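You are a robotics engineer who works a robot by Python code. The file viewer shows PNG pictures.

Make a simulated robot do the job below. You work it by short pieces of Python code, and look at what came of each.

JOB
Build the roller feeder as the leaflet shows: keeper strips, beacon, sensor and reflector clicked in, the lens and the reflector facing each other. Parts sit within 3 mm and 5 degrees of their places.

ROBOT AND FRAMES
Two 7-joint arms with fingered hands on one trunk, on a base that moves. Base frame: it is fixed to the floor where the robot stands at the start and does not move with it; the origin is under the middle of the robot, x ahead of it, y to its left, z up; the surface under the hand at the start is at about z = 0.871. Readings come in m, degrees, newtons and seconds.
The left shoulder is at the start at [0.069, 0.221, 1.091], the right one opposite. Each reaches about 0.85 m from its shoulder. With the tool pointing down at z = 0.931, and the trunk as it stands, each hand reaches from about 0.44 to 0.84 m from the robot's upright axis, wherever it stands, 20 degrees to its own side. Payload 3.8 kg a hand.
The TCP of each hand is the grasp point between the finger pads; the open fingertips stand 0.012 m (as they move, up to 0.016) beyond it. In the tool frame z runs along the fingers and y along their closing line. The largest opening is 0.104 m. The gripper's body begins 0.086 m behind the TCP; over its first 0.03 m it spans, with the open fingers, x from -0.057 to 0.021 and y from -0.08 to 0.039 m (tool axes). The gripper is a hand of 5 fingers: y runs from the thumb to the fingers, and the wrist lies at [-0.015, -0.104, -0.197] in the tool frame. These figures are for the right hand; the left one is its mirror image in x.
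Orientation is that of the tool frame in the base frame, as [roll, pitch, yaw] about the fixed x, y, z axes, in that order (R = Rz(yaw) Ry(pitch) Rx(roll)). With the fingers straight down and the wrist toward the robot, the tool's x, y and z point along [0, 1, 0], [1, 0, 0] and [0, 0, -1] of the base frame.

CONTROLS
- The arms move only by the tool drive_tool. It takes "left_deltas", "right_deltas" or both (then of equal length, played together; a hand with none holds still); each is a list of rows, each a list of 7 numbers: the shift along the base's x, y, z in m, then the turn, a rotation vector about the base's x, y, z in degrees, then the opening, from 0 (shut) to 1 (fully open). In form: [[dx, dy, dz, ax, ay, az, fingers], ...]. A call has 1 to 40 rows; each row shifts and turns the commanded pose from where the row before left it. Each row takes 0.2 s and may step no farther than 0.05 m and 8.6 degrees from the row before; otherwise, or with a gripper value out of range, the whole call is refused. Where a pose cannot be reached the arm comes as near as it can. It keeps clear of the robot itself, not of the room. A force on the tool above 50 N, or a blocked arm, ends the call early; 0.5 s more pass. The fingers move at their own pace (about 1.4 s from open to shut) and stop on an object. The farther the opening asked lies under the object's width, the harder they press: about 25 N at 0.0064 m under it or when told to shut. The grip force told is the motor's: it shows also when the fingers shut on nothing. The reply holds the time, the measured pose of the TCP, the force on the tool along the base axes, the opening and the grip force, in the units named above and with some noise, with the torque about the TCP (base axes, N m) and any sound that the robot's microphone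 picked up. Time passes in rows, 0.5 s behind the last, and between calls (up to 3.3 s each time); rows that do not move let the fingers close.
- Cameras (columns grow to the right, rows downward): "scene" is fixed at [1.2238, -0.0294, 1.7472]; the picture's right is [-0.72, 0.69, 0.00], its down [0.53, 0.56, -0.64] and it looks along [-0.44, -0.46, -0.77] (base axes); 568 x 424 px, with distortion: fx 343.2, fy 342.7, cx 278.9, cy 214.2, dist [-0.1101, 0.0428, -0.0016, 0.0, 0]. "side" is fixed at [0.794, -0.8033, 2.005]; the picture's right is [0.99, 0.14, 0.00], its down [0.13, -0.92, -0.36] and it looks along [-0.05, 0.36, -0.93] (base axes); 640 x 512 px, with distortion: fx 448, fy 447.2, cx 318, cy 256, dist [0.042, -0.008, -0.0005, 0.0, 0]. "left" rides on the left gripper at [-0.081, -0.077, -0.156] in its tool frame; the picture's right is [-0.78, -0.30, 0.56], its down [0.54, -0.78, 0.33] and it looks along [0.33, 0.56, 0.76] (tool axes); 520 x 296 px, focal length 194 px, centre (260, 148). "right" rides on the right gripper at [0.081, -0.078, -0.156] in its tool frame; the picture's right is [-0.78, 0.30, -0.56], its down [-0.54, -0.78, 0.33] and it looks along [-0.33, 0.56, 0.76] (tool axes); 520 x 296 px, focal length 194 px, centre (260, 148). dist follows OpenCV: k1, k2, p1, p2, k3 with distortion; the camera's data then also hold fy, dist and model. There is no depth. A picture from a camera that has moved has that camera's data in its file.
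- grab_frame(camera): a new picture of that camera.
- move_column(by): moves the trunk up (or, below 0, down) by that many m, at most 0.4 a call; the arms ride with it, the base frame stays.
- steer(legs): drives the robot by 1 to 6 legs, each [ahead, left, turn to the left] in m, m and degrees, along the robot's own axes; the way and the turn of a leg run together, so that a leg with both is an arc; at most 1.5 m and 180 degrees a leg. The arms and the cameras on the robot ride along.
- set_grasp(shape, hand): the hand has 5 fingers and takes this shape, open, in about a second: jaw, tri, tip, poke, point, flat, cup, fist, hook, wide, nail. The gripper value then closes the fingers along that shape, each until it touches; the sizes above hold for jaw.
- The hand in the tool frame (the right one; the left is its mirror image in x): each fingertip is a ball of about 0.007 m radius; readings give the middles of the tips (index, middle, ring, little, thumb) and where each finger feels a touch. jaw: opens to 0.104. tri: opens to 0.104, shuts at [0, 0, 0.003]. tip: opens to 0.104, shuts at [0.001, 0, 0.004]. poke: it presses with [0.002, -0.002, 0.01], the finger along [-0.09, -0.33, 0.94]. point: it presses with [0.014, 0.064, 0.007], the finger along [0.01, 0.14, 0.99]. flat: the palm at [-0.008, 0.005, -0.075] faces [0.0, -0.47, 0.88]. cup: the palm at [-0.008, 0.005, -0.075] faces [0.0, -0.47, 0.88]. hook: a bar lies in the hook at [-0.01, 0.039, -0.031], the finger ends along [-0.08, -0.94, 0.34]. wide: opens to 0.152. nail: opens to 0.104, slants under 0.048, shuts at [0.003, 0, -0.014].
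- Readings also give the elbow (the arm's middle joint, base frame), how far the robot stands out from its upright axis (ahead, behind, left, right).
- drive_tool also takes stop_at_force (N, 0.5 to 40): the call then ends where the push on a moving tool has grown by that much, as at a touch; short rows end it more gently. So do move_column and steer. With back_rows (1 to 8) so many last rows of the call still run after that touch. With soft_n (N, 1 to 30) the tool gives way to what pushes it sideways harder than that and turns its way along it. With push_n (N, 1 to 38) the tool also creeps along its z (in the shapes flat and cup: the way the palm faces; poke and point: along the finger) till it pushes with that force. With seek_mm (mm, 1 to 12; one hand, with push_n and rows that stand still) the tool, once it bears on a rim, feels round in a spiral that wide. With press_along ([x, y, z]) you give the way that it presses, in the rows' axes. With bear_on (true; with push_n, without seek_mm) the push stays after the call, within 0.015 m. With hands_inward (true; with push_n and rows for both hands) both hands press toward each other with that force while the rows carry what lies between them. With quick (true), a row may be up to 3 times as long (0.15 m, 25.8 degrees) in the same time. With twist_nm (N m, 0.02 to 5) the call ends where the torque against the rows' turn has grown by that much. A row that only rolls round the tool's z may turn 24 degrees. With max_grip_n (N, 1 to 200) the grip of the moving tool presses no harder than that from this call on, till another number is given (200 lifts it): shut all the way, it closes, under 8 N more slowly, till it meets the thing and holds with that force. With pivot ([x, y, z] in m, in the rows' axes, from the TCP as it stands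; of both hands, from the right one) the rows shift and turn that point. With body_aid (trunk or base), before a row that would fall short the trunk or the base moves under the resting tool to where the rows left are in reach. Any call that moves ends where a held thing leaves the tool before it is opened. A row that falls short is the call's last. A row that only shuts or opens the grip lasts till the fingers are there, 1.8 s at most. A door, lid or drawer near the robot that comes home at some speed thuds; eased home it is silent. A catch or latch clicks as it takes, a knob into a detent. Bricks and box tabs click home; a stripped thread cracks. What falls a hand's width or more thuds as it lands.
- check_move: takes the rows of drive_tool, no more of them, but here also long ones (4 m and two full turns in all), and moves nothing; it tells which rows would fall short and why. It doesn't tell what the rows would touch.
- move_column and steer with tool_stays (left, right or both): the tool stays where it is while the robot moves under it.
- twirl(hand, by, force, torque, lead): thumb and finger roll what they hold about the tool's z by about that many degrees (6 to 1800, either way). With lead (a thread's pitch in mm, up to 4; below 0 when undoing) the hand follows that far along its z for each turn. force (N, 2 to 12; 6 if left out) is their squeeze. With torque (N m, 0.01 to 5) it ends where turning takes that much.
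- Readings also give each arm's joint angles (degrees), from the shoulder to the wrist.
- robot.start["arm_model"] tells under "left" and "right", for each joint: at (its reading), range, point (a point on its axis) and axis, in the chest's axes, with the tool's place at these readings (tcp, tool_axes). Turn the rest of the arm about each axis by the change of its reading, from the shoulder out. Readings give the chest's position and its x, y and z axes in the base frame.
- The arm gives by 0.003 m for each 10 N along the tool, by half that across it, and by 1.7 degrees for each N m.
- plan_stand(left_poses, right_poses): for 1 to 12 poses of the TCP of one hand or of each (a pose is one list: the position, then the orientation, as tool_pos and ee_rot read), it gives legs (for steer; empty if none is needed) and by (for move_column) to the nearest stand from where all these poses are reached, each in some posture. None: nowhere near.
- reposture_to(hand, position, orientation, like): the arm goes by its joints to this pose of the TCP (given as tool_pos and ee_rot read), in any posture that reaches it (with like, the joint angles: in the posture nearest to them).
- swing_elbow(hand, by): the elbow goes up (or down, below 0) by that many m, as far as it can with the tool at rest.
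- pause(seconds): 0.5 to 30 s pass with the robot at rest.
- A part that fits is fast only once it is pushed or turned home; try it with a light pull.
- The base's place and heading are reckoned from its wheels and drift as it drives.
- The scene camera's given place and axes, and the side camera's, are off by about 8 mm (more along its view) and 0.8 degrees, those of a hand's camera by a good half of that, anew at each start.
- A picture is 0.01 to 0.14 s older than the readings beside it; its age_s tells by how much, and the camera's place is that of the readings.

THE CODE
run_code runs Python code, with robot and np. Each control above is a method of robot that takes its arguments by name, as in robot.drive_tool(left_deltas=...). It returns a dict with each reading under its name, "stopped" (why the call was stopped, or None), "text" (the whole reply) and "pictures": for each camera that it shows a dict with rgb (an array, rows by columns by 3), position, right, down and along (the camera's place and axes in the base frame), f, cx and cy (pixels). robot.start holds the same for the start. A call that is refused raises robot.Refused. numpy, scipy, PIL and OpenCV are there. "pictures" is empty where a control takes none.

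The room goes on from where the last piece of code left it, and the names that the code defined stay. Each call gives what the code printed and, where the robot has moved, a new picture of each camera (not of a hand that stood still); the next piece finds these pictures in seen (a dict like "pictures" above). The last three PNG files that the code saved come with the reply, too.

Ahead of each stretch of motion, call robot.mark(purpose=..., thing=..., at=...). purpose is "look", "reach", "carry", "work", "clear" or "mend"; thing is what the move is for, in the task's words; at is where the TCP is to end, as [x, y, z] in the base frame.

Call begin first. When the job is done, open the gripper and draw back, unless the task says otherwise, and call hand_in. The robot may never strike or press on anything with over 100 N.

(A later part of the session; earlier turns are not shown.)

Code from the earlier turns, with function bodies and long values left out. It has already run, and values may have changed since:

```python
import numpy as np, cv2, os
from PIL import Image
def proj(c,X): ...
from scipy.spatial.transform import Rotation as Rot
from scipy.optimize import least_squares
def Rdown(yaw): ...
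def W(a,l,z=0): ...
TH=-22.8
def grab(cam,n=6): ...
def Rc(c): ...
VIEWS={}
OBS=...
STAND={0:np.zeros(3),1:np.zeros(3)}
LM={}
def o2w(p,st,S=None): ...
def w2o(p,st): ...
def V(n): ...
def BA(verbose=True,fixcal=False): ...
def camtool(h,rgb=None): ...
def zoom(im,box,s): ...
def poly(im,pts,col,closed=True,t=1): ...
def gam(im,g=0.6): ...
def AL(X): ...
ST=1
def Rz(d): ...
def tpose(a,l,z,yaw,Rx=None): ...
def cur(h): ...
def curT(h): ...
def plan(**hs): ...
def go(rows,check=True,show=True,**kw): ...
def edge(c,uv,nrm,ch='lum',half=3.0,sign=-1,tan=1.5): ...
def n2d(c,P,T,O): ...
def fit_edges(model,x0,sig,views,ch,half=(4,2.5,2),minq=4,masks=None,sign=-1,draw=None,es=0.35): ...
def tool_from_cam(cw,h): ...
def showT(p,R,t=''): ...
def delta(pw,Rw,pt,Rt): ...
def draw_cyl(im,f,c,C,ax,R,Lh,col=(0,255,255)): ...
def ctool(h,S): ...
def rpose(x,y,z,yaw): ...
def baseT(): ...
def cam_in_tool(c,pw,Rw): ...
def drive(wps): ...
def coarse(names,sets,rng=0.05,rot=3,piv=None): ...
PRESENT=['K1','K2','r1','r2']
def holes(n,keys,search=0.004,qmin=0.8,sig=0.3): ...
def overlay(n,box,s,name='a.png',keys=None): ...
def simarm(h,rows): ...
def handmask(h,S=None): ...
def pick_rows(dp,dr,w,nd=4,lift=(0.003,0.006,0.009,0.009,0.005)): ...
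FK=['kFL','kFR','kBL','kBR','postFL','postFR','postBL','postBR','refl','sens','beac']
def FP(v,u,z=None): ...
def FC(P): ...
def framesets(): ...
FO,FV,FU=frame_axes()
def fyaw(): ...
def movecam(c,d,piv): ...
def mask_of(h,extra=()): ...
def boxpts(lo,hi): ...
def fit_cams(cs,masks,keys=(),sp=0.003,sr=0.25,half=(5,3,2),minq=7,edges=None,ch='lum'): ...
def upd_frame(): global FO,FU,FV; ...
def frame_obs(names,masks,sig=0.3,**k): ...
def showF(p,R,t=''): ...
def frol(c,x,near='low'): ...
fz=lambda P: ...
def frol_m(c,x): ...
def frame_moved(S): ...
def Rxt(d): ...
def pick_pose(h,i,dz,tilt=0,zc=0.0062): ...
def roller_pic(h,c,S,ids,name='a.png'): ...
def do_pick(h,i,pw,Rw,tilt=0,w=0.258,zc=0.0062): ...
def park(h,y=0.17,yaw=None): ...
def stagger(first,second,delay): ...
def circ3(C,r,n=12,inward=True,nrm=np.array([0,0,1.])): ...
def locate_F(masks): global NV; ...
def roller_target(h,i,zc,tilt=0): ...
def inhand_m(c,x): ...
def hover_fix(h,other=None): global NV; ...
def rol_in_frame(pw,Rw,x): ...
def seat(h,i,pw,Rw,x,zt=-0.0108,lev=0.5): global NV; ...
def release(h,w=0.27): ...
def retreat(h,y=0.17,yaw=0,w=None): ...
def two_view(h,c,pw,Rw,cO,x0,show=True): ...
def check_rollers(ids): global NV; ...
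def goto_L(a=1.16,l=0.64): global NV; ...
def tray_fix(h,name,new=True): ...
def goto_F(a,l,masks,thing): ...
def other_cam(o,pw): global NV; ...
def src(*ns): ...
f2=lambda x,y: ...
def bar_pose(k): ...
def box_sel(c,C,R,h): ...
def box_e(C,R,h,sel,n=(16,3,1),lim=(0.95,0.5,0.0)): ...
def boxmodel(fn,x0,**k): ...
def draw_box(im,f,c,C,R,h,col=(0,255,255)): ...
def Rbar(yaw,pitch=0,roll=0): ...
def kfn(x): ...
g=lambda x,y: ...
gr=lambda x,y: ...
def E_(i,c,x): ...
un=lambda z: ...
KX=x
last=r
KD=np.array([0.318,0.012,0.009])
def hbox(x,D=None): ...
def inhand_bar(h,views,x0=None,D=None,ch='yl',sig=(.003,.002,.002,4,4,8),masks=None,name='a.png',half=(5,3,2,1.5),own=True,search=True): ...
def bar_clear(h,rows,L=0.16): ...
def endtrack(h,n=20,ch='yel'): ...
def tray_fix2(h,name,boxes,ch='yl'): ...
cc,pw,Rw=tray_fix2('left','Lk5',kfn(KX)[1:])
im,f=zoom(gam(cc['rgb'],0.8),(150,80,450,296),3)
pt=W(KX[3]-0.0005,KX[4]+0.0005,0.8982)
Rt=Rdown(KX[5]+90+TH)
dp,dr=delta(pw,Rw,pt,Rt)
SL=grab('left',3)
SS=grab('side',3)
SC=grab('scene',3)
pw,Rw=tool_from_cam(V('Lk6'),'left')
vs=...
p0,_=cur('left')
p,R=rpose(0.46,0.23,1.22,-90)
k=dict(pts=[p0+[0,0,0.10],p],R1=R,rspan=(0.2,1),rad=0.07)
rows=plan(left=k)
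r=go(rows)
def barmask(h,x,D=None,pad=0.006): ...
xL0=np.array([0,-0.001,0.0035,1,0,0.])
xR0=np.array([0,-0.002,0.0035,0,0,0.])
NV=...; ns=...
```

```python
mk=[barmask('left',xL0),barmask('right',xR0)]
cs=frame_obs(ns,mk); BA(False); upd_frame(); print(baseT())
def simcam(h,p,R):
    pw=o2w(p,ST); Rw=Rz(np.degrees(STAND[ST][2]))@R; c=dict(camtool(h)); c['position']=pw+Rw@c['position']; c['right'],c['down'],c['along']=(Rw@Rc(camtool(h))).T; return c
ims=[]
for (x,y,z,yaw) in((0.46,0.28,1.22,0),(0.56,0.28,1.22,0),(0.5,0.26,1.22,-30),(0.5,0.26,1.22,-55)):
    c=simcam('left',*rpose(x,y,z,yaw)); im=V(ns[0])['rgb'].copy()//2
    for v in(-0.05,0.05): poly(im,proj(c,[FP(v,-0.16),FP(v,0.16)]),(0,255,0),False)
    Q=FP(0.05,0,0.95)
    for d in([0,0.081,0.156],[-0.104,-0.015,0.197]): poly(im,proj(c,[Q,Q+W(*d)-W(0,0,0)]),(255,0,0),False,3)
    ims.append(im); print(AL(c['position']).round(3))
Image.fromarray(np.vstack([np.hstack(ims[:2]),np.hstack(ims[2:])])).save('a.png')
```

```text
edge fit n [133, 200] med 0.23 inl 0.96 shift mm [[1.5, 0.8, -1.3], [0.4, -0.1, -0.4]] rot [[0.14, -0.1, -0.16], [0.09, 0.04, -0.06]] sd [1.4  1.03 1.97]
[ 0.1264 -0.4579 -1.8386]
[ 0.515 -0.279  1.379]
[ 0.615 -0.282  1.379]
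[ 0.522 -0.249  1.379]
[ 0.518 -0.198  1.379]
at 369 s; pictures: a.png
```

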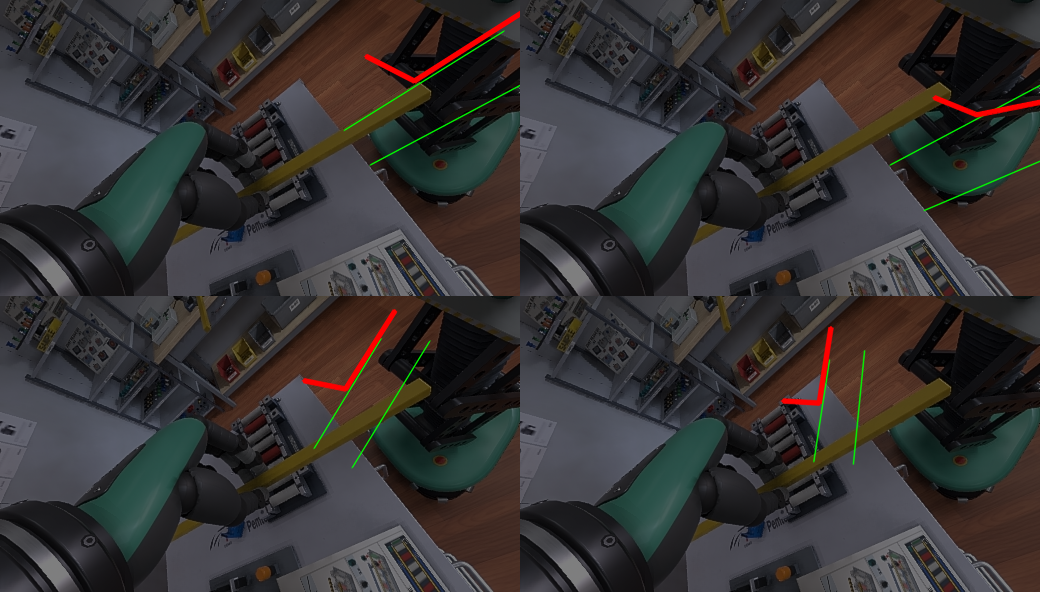

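```python
fy=fyaw()-TH; print(fy,FO[2])
c=AL(FP(0.05,0)); p,R=tpose(c[0]+0.0015,c[1],FO[2]+0.028,fy)
pm=p+[0,0,0.09]
pl,Rl=rpose(0.62,0.28,1.22,0)
rows=plan(right=dict(pts=[pm,p],R1=R,rspan=(0,0.7),rad=0.07),left=dict(pts=[pl],R1=Rl))
simarm('right',rows['right']); simarm('left',rows['left']); _=bar_clear('left',rows['left'])
robot.mark(purpose='carry',thing='keeper strip',at=list(p))
r=go(rows)
def snap(tag,n=4,cams=('right','left','side','scene')):
    out={}
    for cam in cams:
        S=grab(cam,n)
        if cam in('left','right'): VIEWS[cam[0].upper()+tag]=(S,cam,ST); out[cam]=V(cam[0].upper()+tag)
        else: out[cam]=dict(V(cam),rgb=S['rgb'],f32=S['f32'])
    return out
def crops(cs,P,name='a.png',size=700,pad=10,draw=None,cols=2,g=0.8):
    ims=[]
    for c in cs:
        uv=np.clip(proj(c,P),0,c['rgb'].shape[1::-1]); m=((uv.min(0)+uv.max(0))/2).astype(int); r=int(np.abs(uv-m).max())+pad
        im,f=zoom(gam(c['rgb'],g),(m[0]-r,m[1]-r,m[0]+r,m[1]+r),size/2/r)
        if draw: draw(im,f,c)
        ims.append(cv2.resize(im,(size,size)))
    while len(ims)%cols: ims.append(ims[0]*0)
    Image.fromarray(np.vstack([np.hstack(ims[i:i+cols]) for i in range(0,len(ims),cols)])).save(name)
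C4=snap('k7'); crops(C4.values(),[FP(0.05,u,z) for u in(-.17,.17) for z in(0.92,0.96)])
```

```text
-1.8005237721256933 0.9281658244796092
 sim right elbow end [ 0.436 -0.738  1.222] min z 1.222 leaflet dist elbow 0.626 forearm 0.326 q [  99.   15. -105.   76.   61.  -62.   73.]
 sim left elbow end [ 0.389 -0.056  1.26 ] min z 1.229 leaflet dist elbow 0.296 forearm 0.247 q [105.  46. -70.  73.  72. -86.  25.]
 bar-leaflet min 0.087
17 rows: every row is in reach
t=373.1 stopped=None
 right: p=[0.5816, -0.7427, 0.9547] rot=[179.9, 0.1, 72.2] F=[-0.5, 0.2, -1.0] T=[0.02, 0.01, -0.01] w=0.0077 g=9.8 q=[99.0, 15.2, -105.3, 76.6, 61.2, -61.9, 72.9] el=[0.2192, -0.9204, 1.2209]
 left: p=[0.6737, -0.4827, 1.2203] rot=[180.0, 0.2, 72.0] F=[-0.1, -0.5, -0.4] T=[-0.01, 0.0, 0.0] w=0.0077 g=10.6 q=[105.6, 46.0, -69.9, 73.7, 72.8, -85.7, 25.3] el=[0.3615, -0.2473, 1.2587]
 left_touch: [[-0.008, 0.0047, 0.0033], [0.0089, 0.0063, 0.0031], None, None, [0.0001, -0.0059, 0.0033]]
 right_touch: [[0.0083, 0.0046, 0.0037], [-0.0092, 0.005, 0.0039], None, None, [-0.0009, -0.0074, 0.0036]]
 left joints allow a turn about the tool's z of: [60.0, -90.0]
 right joints allow a turn about the tool's z of: [60.0, -90.0]
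  table right [ 0.7368 -0.472   0.9547 -1.8384]
  table left [ 0.7539 -0.1967  1.2203 -2.0386]
at 373 s; pictures: scene, right, left, side, a.png
```

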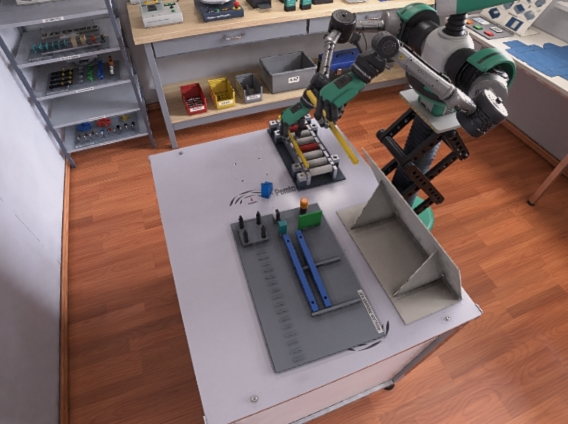

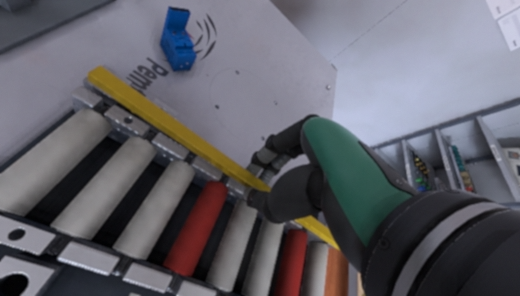

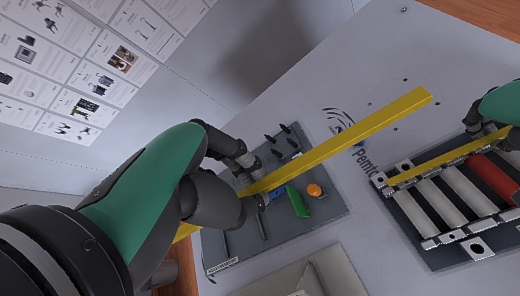

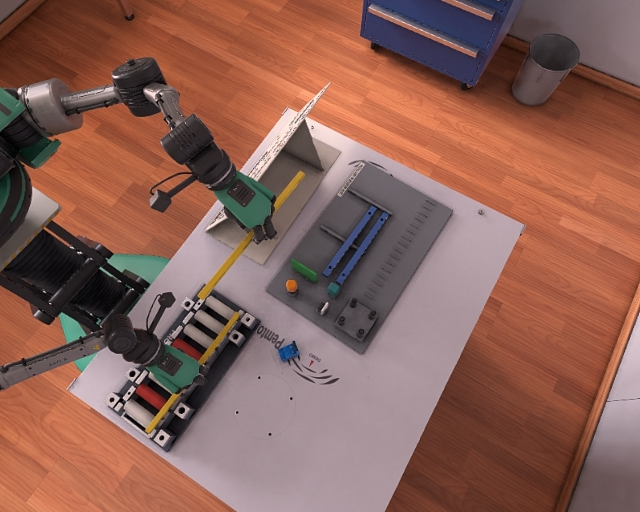

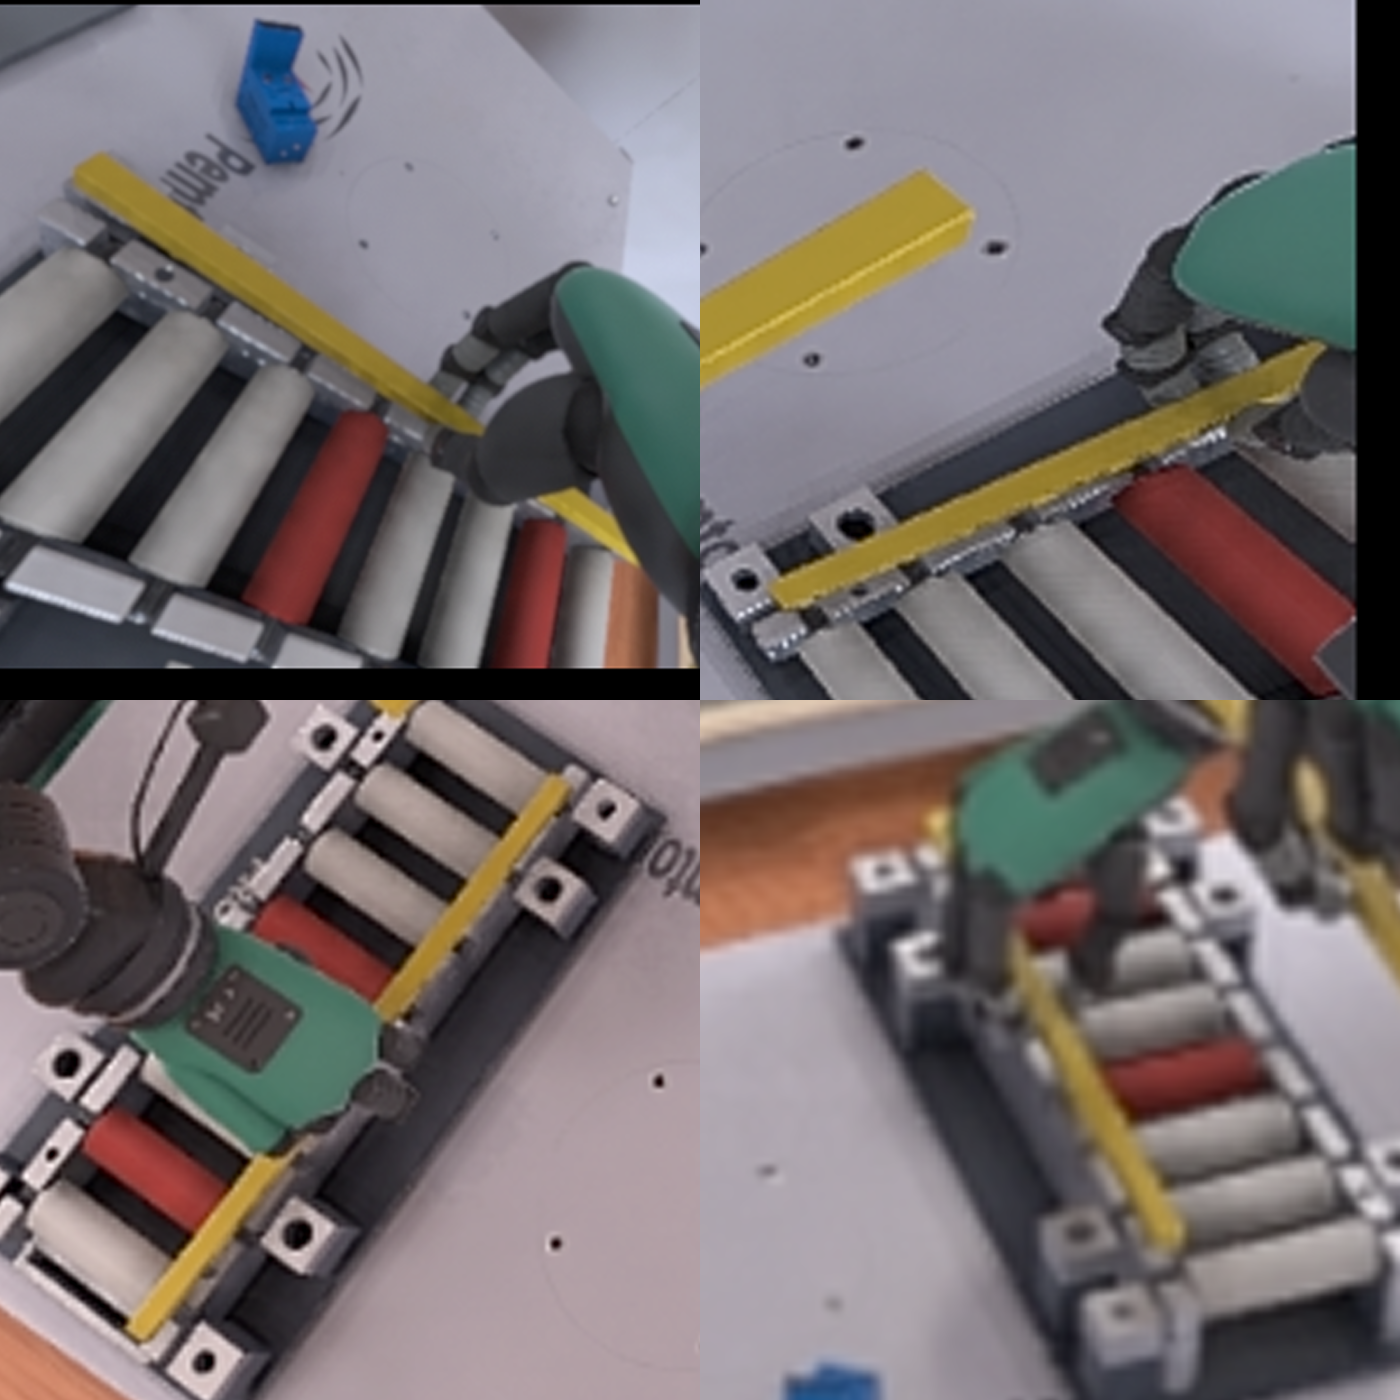

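```python
def hand_polys(c,h):
    pw,Rw=cur(h); pw=o2w(pw,ST); Rw=Rz(np.degrees(STAND[ST][2]))@Rw; s=1 if h=='right' else -1; S=np.array([s,1,1])
    parts=[boxpts([-.02,-.035,-.04],[.02,.04,.012]),boxpts([-.055,-.075,-.11],[.026,.052,-.03]),np.vstack([boxpts([-.06,-.07,-.11],[.028,.04,-.09]),boxpts([-.065,-.17,-.26],[.04,-.05,-.16])]),boxpts([.03,-.125,-.2],[.115,-.05,-.13])]
    out=[]
    for P in parts:
        Q=pw+(P*S)@Rw.T
        if ((Q-c['position'])@c['along']).min()>0.02: out.append(proj(c,Q))
    return out
def Fbox(x,D):
    "bar over the frame: x=(v,u,z over wall top, yaw, pitch(left end up), roll); long axis along u"
    B=np.array([FU,-FV,[0,0,1.]]).T
    return FP(x[0],x[1],FO[2]+x[2]),B@Rot.from_euler('xyz',[x[5],-x[4],x[3]],degrees=True).as_matrix(),np.array(D)/2
def tie(C4,boxes,held={},sp=dict(side=.002,scene=.003),pad=0.004):
    out={};mks={}
    for cam,c in C4.items():
        hp=[p for h in('left','right') if h!=cam for p in hand_polys(c,h)]
        for h,(x,D) in held.items():
            pw,Rw=cur(h); pw=o2w(pw,ST); Rw=Rz(np.degrees(STAND[ST][2]))@Rw; C,R,hh=hbox(x,D); Q=pw+(C+boxpts(-hh-.006,hh+.006)@R.T)@Rw.T
            if ((Q-c['position'])@c['along']).min()>0.02: hp.append(proj(c,Q))
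        bp=[proj(c,C+boxpts(-hh-pad,hh+pad)@R.T) for C,R,hh in boxes]; own=cam if cam in('left','right') else None
        print(cam,end=' '); out[cam]=fit_cams([c],[mask_of(own,hp+bp)],sp=0.0015 if own else 0.002,sr=0.15,half=(4,2.5,2) if own else (2.5,1.5,1.5))[0][0]
        out[cam]['inf']=dict(right=0.0008,left=0,side=0.0002,scene=0.0004)[cam]; mks[cam]=mask_of(own,hp)
    return out,mks
def fit_bar(cs,mks,x0,D,ch='yl',sig=(.003,.003,.003,3,3,8),use=None,half=(5,3,2,1.5),pins=(0.126,0.0165),minq=6):
    use=use or list(cs); fn=lambda x:[Fbox(x,D)]
    x,sd,q=fit_edges(boxmodel(fn,x0,n=(30,3,1)),x0,sig,[cs[k] for k in use],ch,half=half,minq=minq,masks=[mks[k] for k in use])
    C,R,hh=Fbox(x,D); tips=[FC(C+R@[s*pins[0],0,-pins[1]])-[0,0,FO[2]] for s in(1,-1)]
    print(use,'v,u,z',(x[:3]*1e3).round(1),'yaw,pitch,roll',x[3:].round(2),'sd',(sd[:3]*1e3).round(2),sd[3:].round(2),q,'\n   tips L,R',(np.array(tips)*1e3).round(1).tolist())
    return x
x0=np.array([0.05,0,0.023,0,0,0.])
cs,mks=tie(C4,[Fbox(x0,KD)],held={'left':(xL0,KD)})
xb=fit_bar(cs,mks,x0,KD)
for use in(['right','left'],['right','side'],['left','side','scene'],['right','left','side']): fit_bar(cs,mks,xb,KD,use=use,half=(2,1.5))
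def dr_(im,f,c):
    draw_box(im,f,c,*Fbox(xb,KD)); C,R,hh=Fbox(xb,KD)
    for s in(1,-1): poly(im,f(proj(c,[C+R@[s*.126,0,-.0045],C+R@[s*.126,0,-.0165]])),(255,0,0),False)
crops(cs.values(),[FP(0.05,u,z) for u in(-.17,.17) for z in(0.92,0.96)],draw=dr_)
pw,Rw=tool_from_cam(cs['right'],'right'); showF(pw,Rw,'tool')
```

```text
right edge fit n [48] med 0.2 inl 0.98 shift mm [[-0.6, 0.9, 0.5]] rot [[-0.01, 0.04, -0.02]] sd [0.21 0.2  0.52]
left edge fit n [87] med 0.12 inl 0.99 shift mm [[-0.1, -0.4, -1.7]] rot [[-0.01, -0.03, -0.09]] sd [0.74 0.74 0.92]
side edge fit n [137] med 0.1 inl 1.0 shift mm [[0.1, 0.4, 1.9]] rot [[0.01, -0.02, 0.09]] sd [1.45 1.56 1.26]
scene edge fit n [109] med 0.23 inl 0.99 shift mm [[-0.6, -0.8, -0.4]] rot [[-0.01, -0.02, -0.01]] sd [1.82 1.67 1.79]
['right', 'left', 'side', 'scene'] v,u,z [50.5 -2.2 24.4] yaw,pitch,roll [-1.9   2.26 -1.81] sd [0.11 0.17 0.27] [0.06 0.14 1.48] (0.26, 128) 
   tips L,R [[55.2, 124.2, 12.9], [46.8, -127.4, 3.0]]
['right', 'left'] v,u,z [51.6 -2.4 22. ] yaw,pitch,roll [-1.32  3.48 -5.3 ] sd [0.48 0.24 1.04] [0.25 0.54 1.38] (0.24, 65) 
   tips L,R [[56.0, 124.3, 13.2], [50.2, -127.1, -2.1]]
['right', 'side'] v,u,z [50.5 -1.8 24.2] yaw,pitch,roll [-1.99  2.1  -7.59] sd [0.15 0.21 0.31] [0.09 0.18 1.62] (0.28, 79) 
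   tips L,R [[57.1, 124.5, 12.5], [48.3, -127.2, 3.2]]
['left', 'side', 'scene'] v,u,z [50.2 -2.6 24.4] yaw,pitch,roll [-2.04  2.55  7.02] sd [0.19 0.24 0.62] [0.11 0.31 2.07] (0.2, 93) 
   tips L,R [[52.6, 124.0, 13.7], [43.7, -127.6, 2.5]]
['right', 'left', 'side'] v,u,z [50.5 -2.1 24.3] yaw,pitch,roll [-1.93  2.19 -2.94] sd [0.12 0.19 0.27] [0.07 0.15 1.43] (0.25, 107) 
   tips L,R [[55.6, 124.3, 12.6], [47.1, -127.3, 3.0]]
tool v,u,z-top [51.6 -1.2 28.4] yaw 0.13 lean v,u [ 0.09 -0.28]
at 373 s; pictures: a.png
```

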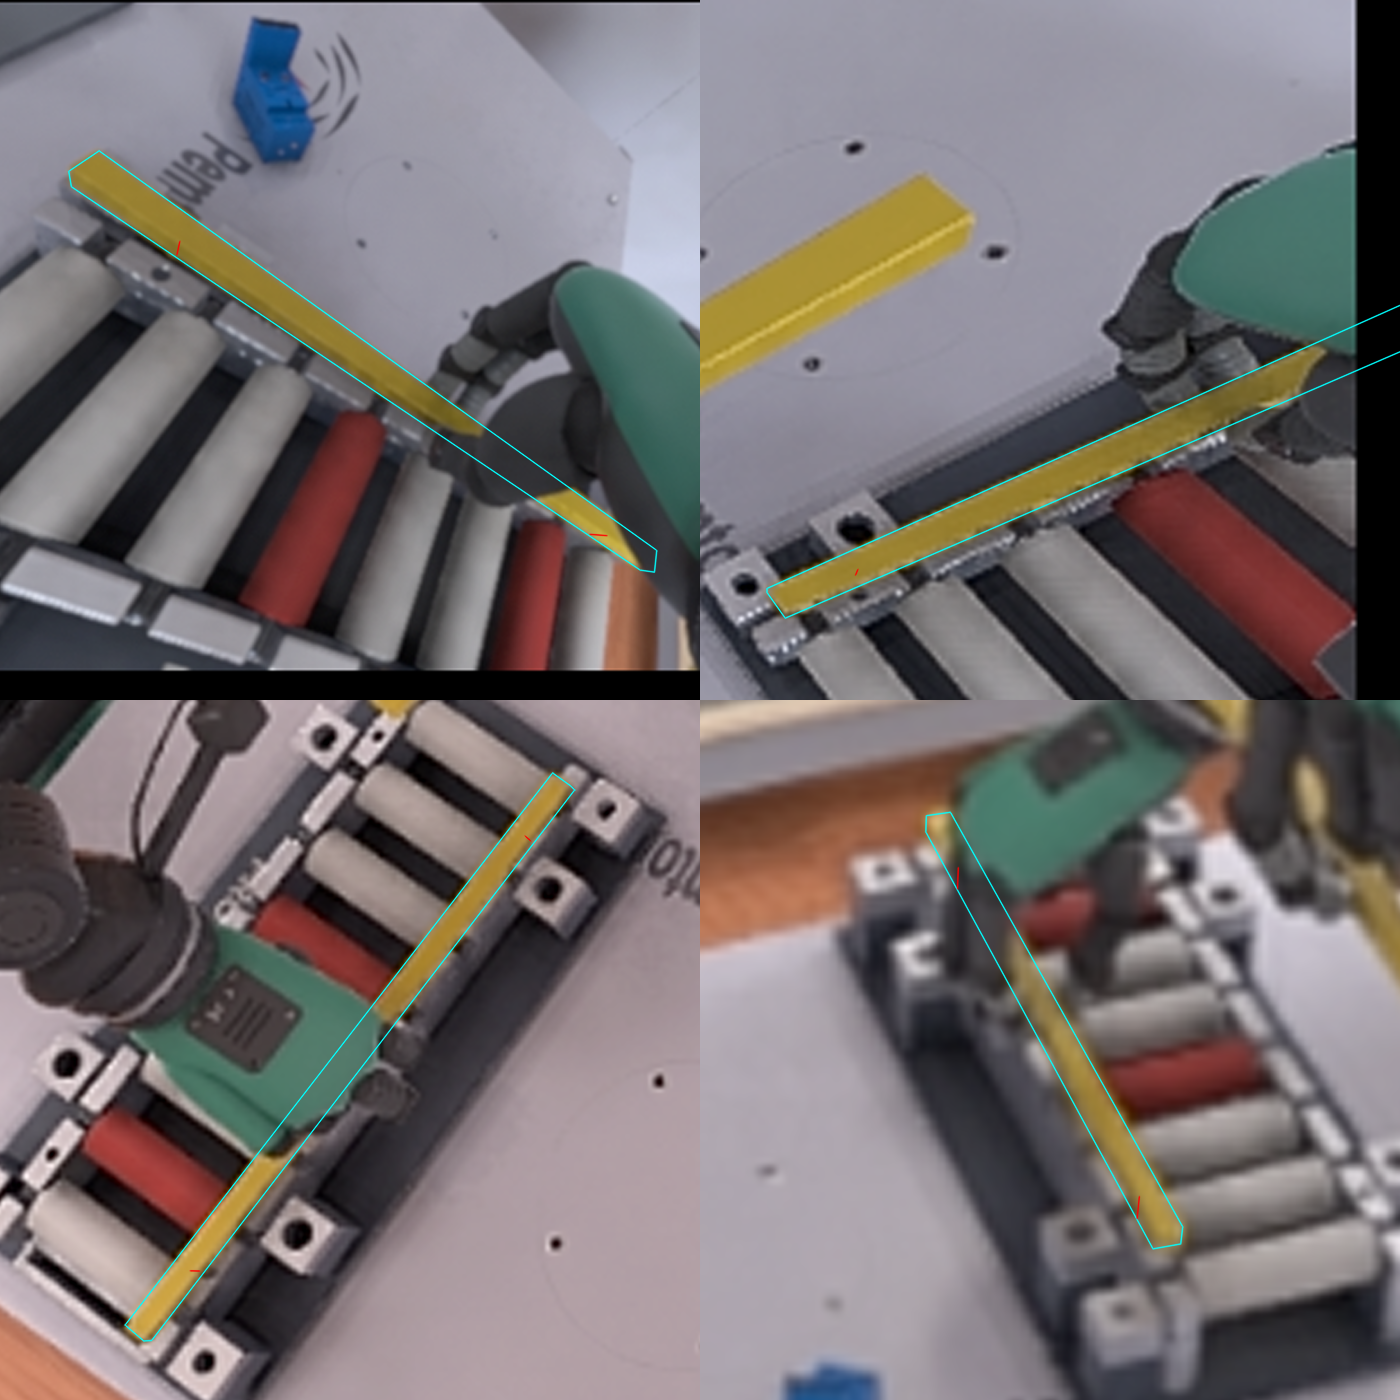

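```python
S=grab('right',12); c=dict(cs['right'],rgb=S['rgb'],f32=S['f32'])
C,R,hh=Fbox(xb,KD); uv=proj(c,C+R@[0.126,0,-0.01])[0].astype(int); box=(uv[0]-55,uv[1]-45,uv[0]+35,uv[1]+35)
def stretch(c,box,s):
    im,f=zoom(c['f32'].astype(np.float32),box,s); lo,hi=np.percentile(im,1),np.percentile(im,99.5); return np.clip((im-lo)/(hi-lo)*255,0,255).astype(np.uint8),f
im,f=stretch(c,box,9); im2=im.copy()
def wire(im,f,c,C,R,hh,col=(0,255,255)):
    P=C+boxpts(-hh,hh)@R.T; q=f(proj(c,P))
    for i in range(8):
        for b in(1,2,4):
            if i&b==0: poly(im,q[[i,i|b]],col,False)
wire(im2,f,c,C,R,hh); draw_cyl(im2,f,c,C+R@[0.126,0,-0.0105],R[:,2],0.002,0.006,(255,0,0))
Image.fromarray(np.hstack([im,im2])).save('a.png')
c3=V('Rk3'); im,f=stretch(c3,box,9); c4=V('Rk4'); im4,f=stretch(c4,box,9); Image.fromarray(np.hstack([im,im4])).save('b.png')
```

```text
at 373 s; pictures: a.png, b.png
```

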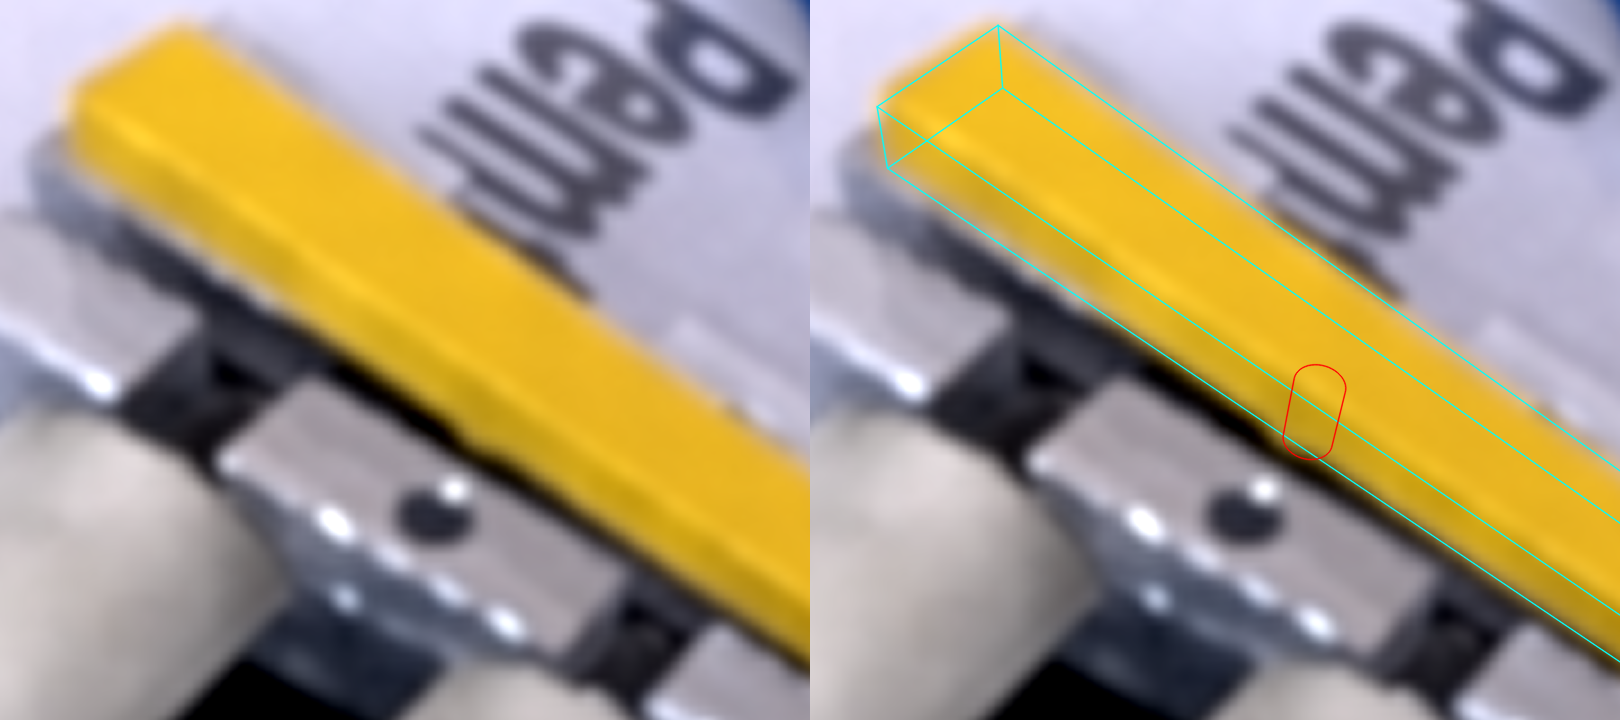

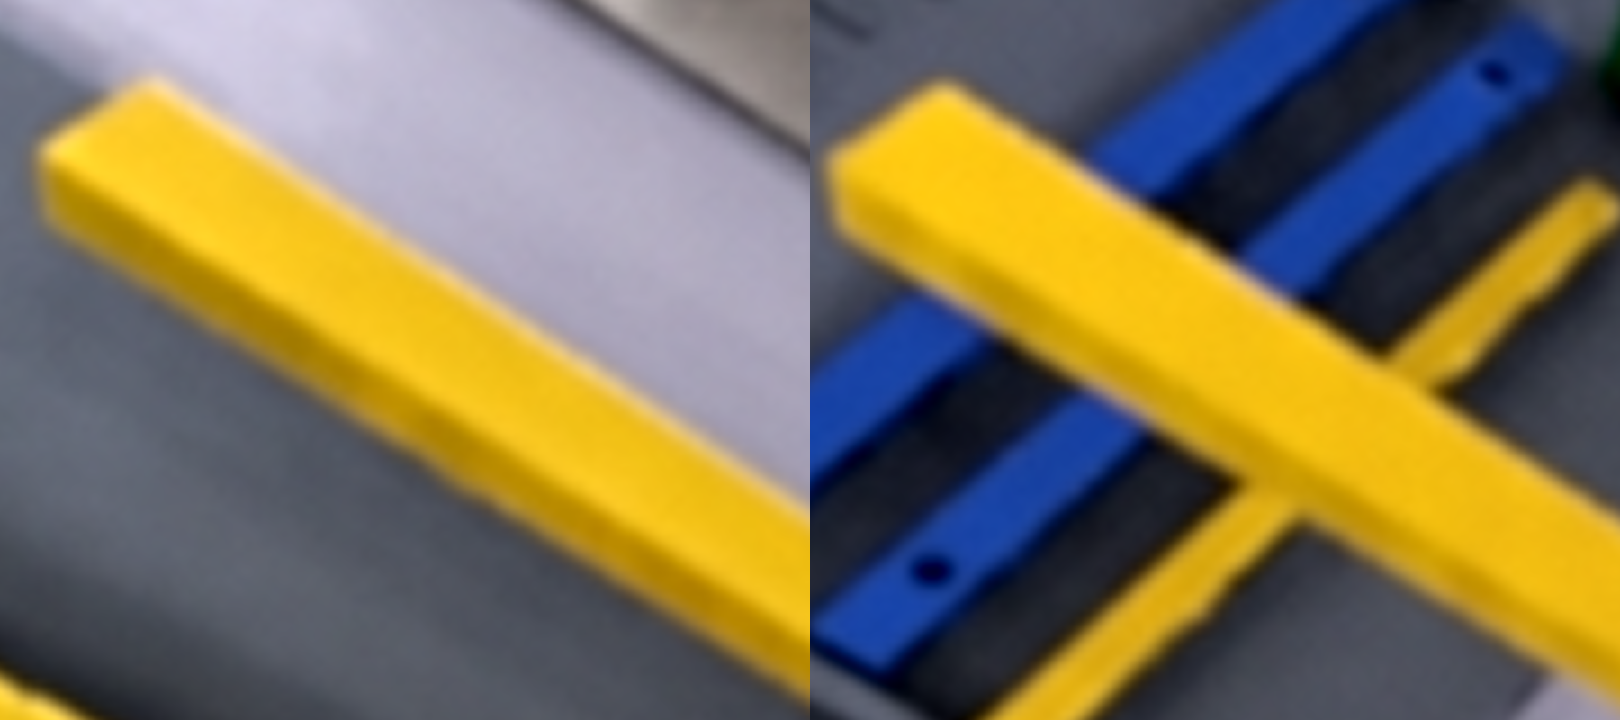

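```python
def bar_move(pw,Rw,xb,xt,D=KD,box=None):
    box=box or Fbox; C,R,_=box(xb,D); Ct,Rt,_=box(xt,D); Q=Rt@R.T
    return delta(pw,Rw,Ct+Q@(pw-C),Q@Rw)
xe=xb.copy(); xe[1]=-0.0014; xe[5]=-2
xt=np.array([0.05,0,0.0195,0,0,0])
dp,dr=bar_move(pw,Rw,xe,xt); print(dp,dr)
rows=np.array([[*(dp*[f,f,g]),*(dr*f),0] for f,g in((0.5,0.1),(0.4,0.4),(0.1,0.5))])
robot.mark(purpose='carry',thing='keeper strip',at=list(cur('right')[0]+dp))
r=go({'right':rows},check=False)
C4=snap('k8',6); cs,mks=tie(C4,[Fbox(xt,KD)],held={'left':(xL0,KD)})
xb=fit_bar(cs,mks,xt,KD,sig=(.003,.003,.003,3,3,4))
pw,Rw=tool_from_cam(cs['right'],'right'); showF(pw,Rw,'tool')
def pinview(c,x,s=1,name='a.png',D=KD):
    C,R,hh=Fbox(x,D); uv=proj(c,C+R@[s*0.126,0,-0.01])[0].astype(int); box=(uv[0]-45,uv[1]-40,uv[0]+45,uv[1]+40)
    im,f=stretch(c,box,9); im2=im.copy(); wire(im2,f,c,C,R,hh); draw_cyl(im2,f,c,C+R@[s*0.126,0,-0.0105],R[:,2],0.002,0.006,(255,0,0))
    poly(im2,f(proj(c,circ3(FP(np.sign(x[0])*0.05,s*0.126),0.003,24)[0])),(0,255,0))
    o=np.hstack([im,im2])
    if name: Image.fromarray(o).save(name)
    return o
pinview(cs['right'],xb);
```

```text
[ 0.0002  0.0016 -0.005 ] [-1.5035  2.6206  1.9363]
t=373.9 stopped=None
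 right: p=[0.5835, -0.7417, 0.9514] rot=[-177.9, 2.2, 74.1] F=[0.3, 0.3, -1.2] T=[-0.04, -0.03, -0.01] w=0.0077 g=10.0 q=[98.4, 13.3, -105.1, 73.4, 63.8, -62.6, 67.9] el=[0.2262, -0.9108, 1.2186]
 left_touch: [[-0.0079, 0.0051, 0.004], [0.0077, 0.0059, 0.0026], None, None, [0.0, -0.0064, 0.0027]]
 right_touch: [[0.0076, 0.0047, 0.0024], [-0.0091, 0.0054, 0.0046], None, None, [-0.0005, -0.0074, 0.0031]]
 right joints allow a turn about the tool's z of: [60.0, -80.0]
  table right [ 0.7384 -0.4705  0.9514 -0.0193]
right edge fit n [52] med 0.17 inl 0.98 shift mm [[-0.2, 1.5, 0.9]] rot [[0.0, 0.1, -0.07]] sd [0.21 0.19 0.5 ]
left edge fit n [84] med 0.11 inl 1.0 shift mm [[-0.1, -0.3, -1.5]] rot [[0.0, -0.03, -0.08]] sd [0.74 0.74 0.9 ]
side edge fit n [138] med 0.11 inl 1.0 shift mm [[0.1, 0.3, 1.9]] rot [[0.02, -0.02, 0.12]] sd [1.44 1.57 1.28]
scene edge fit n [102] med 0.24 inl 0.97 shift mm [[-0.6, -0.7, -0.4]] rot [[-0.03, -0.03, -0.03]] sd [1.83 1.7  1.82]
['right', 'left', 'side', 'scene'] v,u,z [50.4 -0.8 19.1] yaw,pitch,roll [-0.3   0.45 -2.77] sd [0.11 0.16 0.29] [0.06 0.15 1.38] (0.3, 132) 
   tips L,R [[51.8, 125.4, 3.7], [50.5, -126.6, 1.7]]
tool v,u,z-top [51.7  0.4 22.7] yaw 1.78 lean v,u [-2.07 -2.24]
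at 374 s; pictures: scene, right, side, a.png
```

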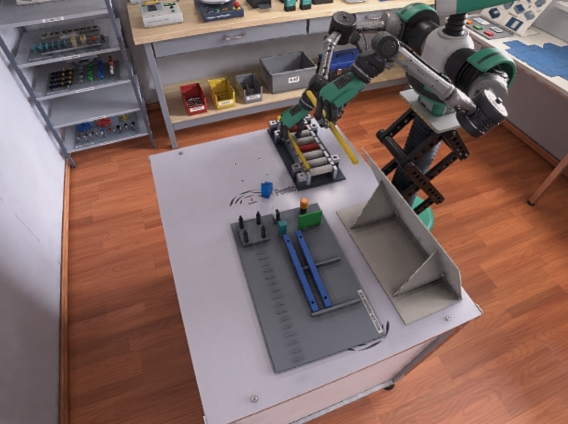

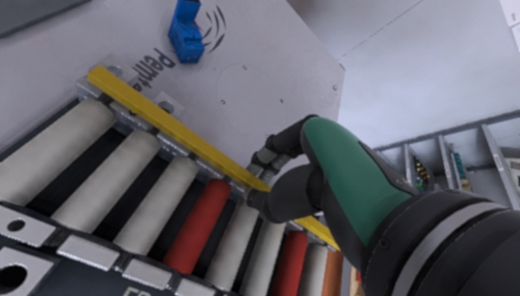

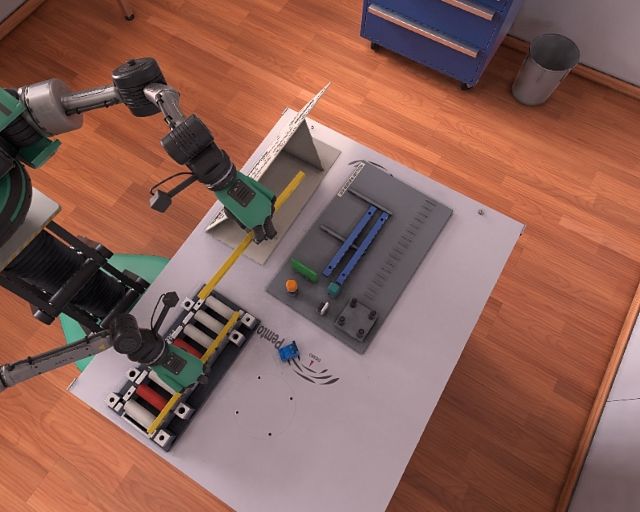

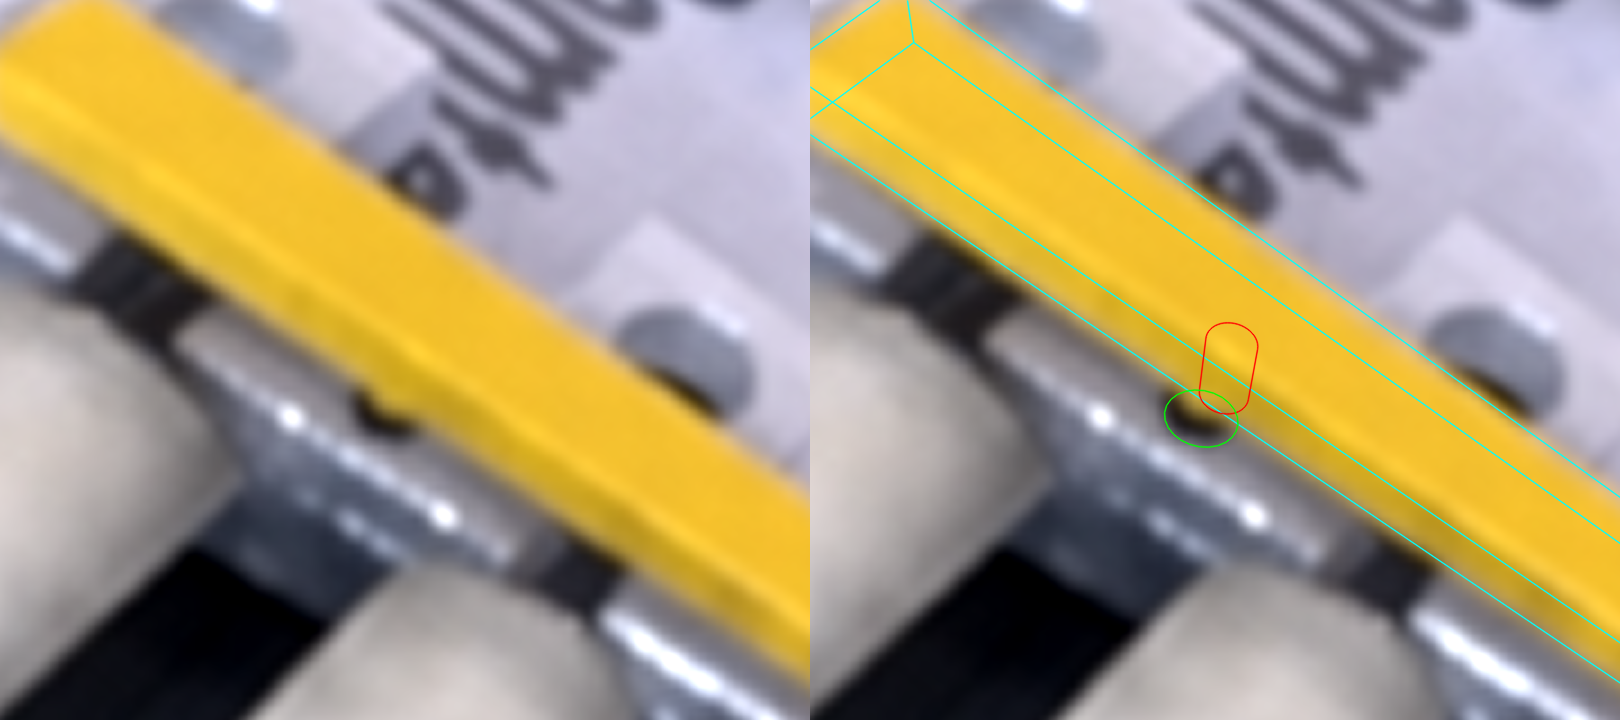

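```python
xe=xb.copy(); xe[1]=-0.0002; xe[5]=0; xe[0]=0.0505
dp,dr=bar_move(pw,Rw,xe,np.array([0.05,0,xb[2],0,0,0])); print(dp,dr)
rows=[[dp[0],dp[1],-0.0005,*dr,0]]+[[0,0,-0.002,0,0,0,0]]*8
z0=cur('right')[0][2]
robot.mark(purpose='work',thing='keeper strip',at=list(cur('right')[0]+dp+[0,0,-0.015]))
r=go({'right':rows},check=False,stop_at_force=4); print('down',z0-cur('right')[0][2])
def measure_bar(tag,x0,D=KD,held={},h='right',use=None,**k):
    global cs,mks,pw,Rw
    C4=snap(tag,5); cs,mks=tie(C4,[Fbox(x0,D)],held=held)
    x=fit_bar(cs,mks,x0,D,sig=(.003,.003,.003,3,3,4),use=use,**k)
    if h: pw,Rw=tool_from_cam(cs[h],h); showF(pw,Rw,'tool')
    return x
xb=measure_bar('k9',[0.05,0,xb[2]-(z0-cur('right')[0][2]),0,0,0],held={'left':(xL0,KD)}); pinview(cs['right'],xb);
```

```text
[-0.0004  0.0004 -0.    ] [-0.4308  0.1392  0.2956]
t=376.4 stopped=stopped in row 9 (right hand): the force on the tool changed by as much as was asked; the commanded pose now lies on the row's line, as far along as the tool got
 right: p=[0.5837, -0.7406, 0.9375] rot=[-177.9, 2.6, 74.6] F=[0.1, 2.0, -0.6] T=[-0.02, -0.05, 0.0] w=0.0086 g=10.1 q=[97.0, 12.7, -105.4, 72.4, 62.8, -61.9, 67.7] el=[0.2262, -0.9056, 1.2134]
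 left_touch: [[-0.0076, 0.0053, 0.004], [0.0075, 0.0064, 0.0034], None, None, [0.0, -0.0058, 0.0036]]
 right_touch: [[0.008, 0.0053, 0.0026], [-0.0088, 0.0041, 0.0041], None, None, [-0.0002, -0.0083, 0.0026]]
 right joints allow a turn about the tool's z of: [60.0, -80.0]
 heard: snap
 stopped in row 9 (right hand): the force on the tool changed by as much as was asked; the commanded pose now lies on the row's line, as far along as the tool got
  table right [ 0.7382 -0.4694  0.9375  0.4661]
down 0.013900000000000023
right edge fit n [59] med 0.27 inl 0.98 shift mm [[1.0, -0.6, 1.1]] rot [[0.03, 0.41, -0.11]] sd [0.22 0.12 0.35]
left edge fit n [85] med 0.11 inl 0.99 shift mm [[-0.0, -0.4, -1.6]] rot [[-0.01, -0.03, -0.1]] sd [0.74 0.74 0.92]
side edge fit n [132] med 0.1 inl 1.0 shift mm [[0.2, 0.3, 1.9]] rot [[0.02, -0.02, 0.1]] sd [1.45 1.56 1.3 ]
scene edge fit n [89] med 0.24 inl 0.98 shift mm [[-0.3, -0.7, -0.2]] rot [[-0.04, -0.04, -0.04]] sd [1.8  1.74 1.8 ]
['right', 'left', 'side', 'scene'] v,u,z [49.5  0.2  7.1] yaw,pitch,roll [ 0.02 -0.14 20.36] sd [0.09 0.2  0.24] [0.05 0.13 1.44] (0.21, 127) 
   tips L,R [[43.7, 126.2, -8.6], [43.8, -125.8, -8.0]]
tool v,u,z-top [51.8  1.3  9.3] yaw 2.23 lean v,u [-2.44 -2.93]
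at 376 s; pictures: scene, right, side, a.png
```

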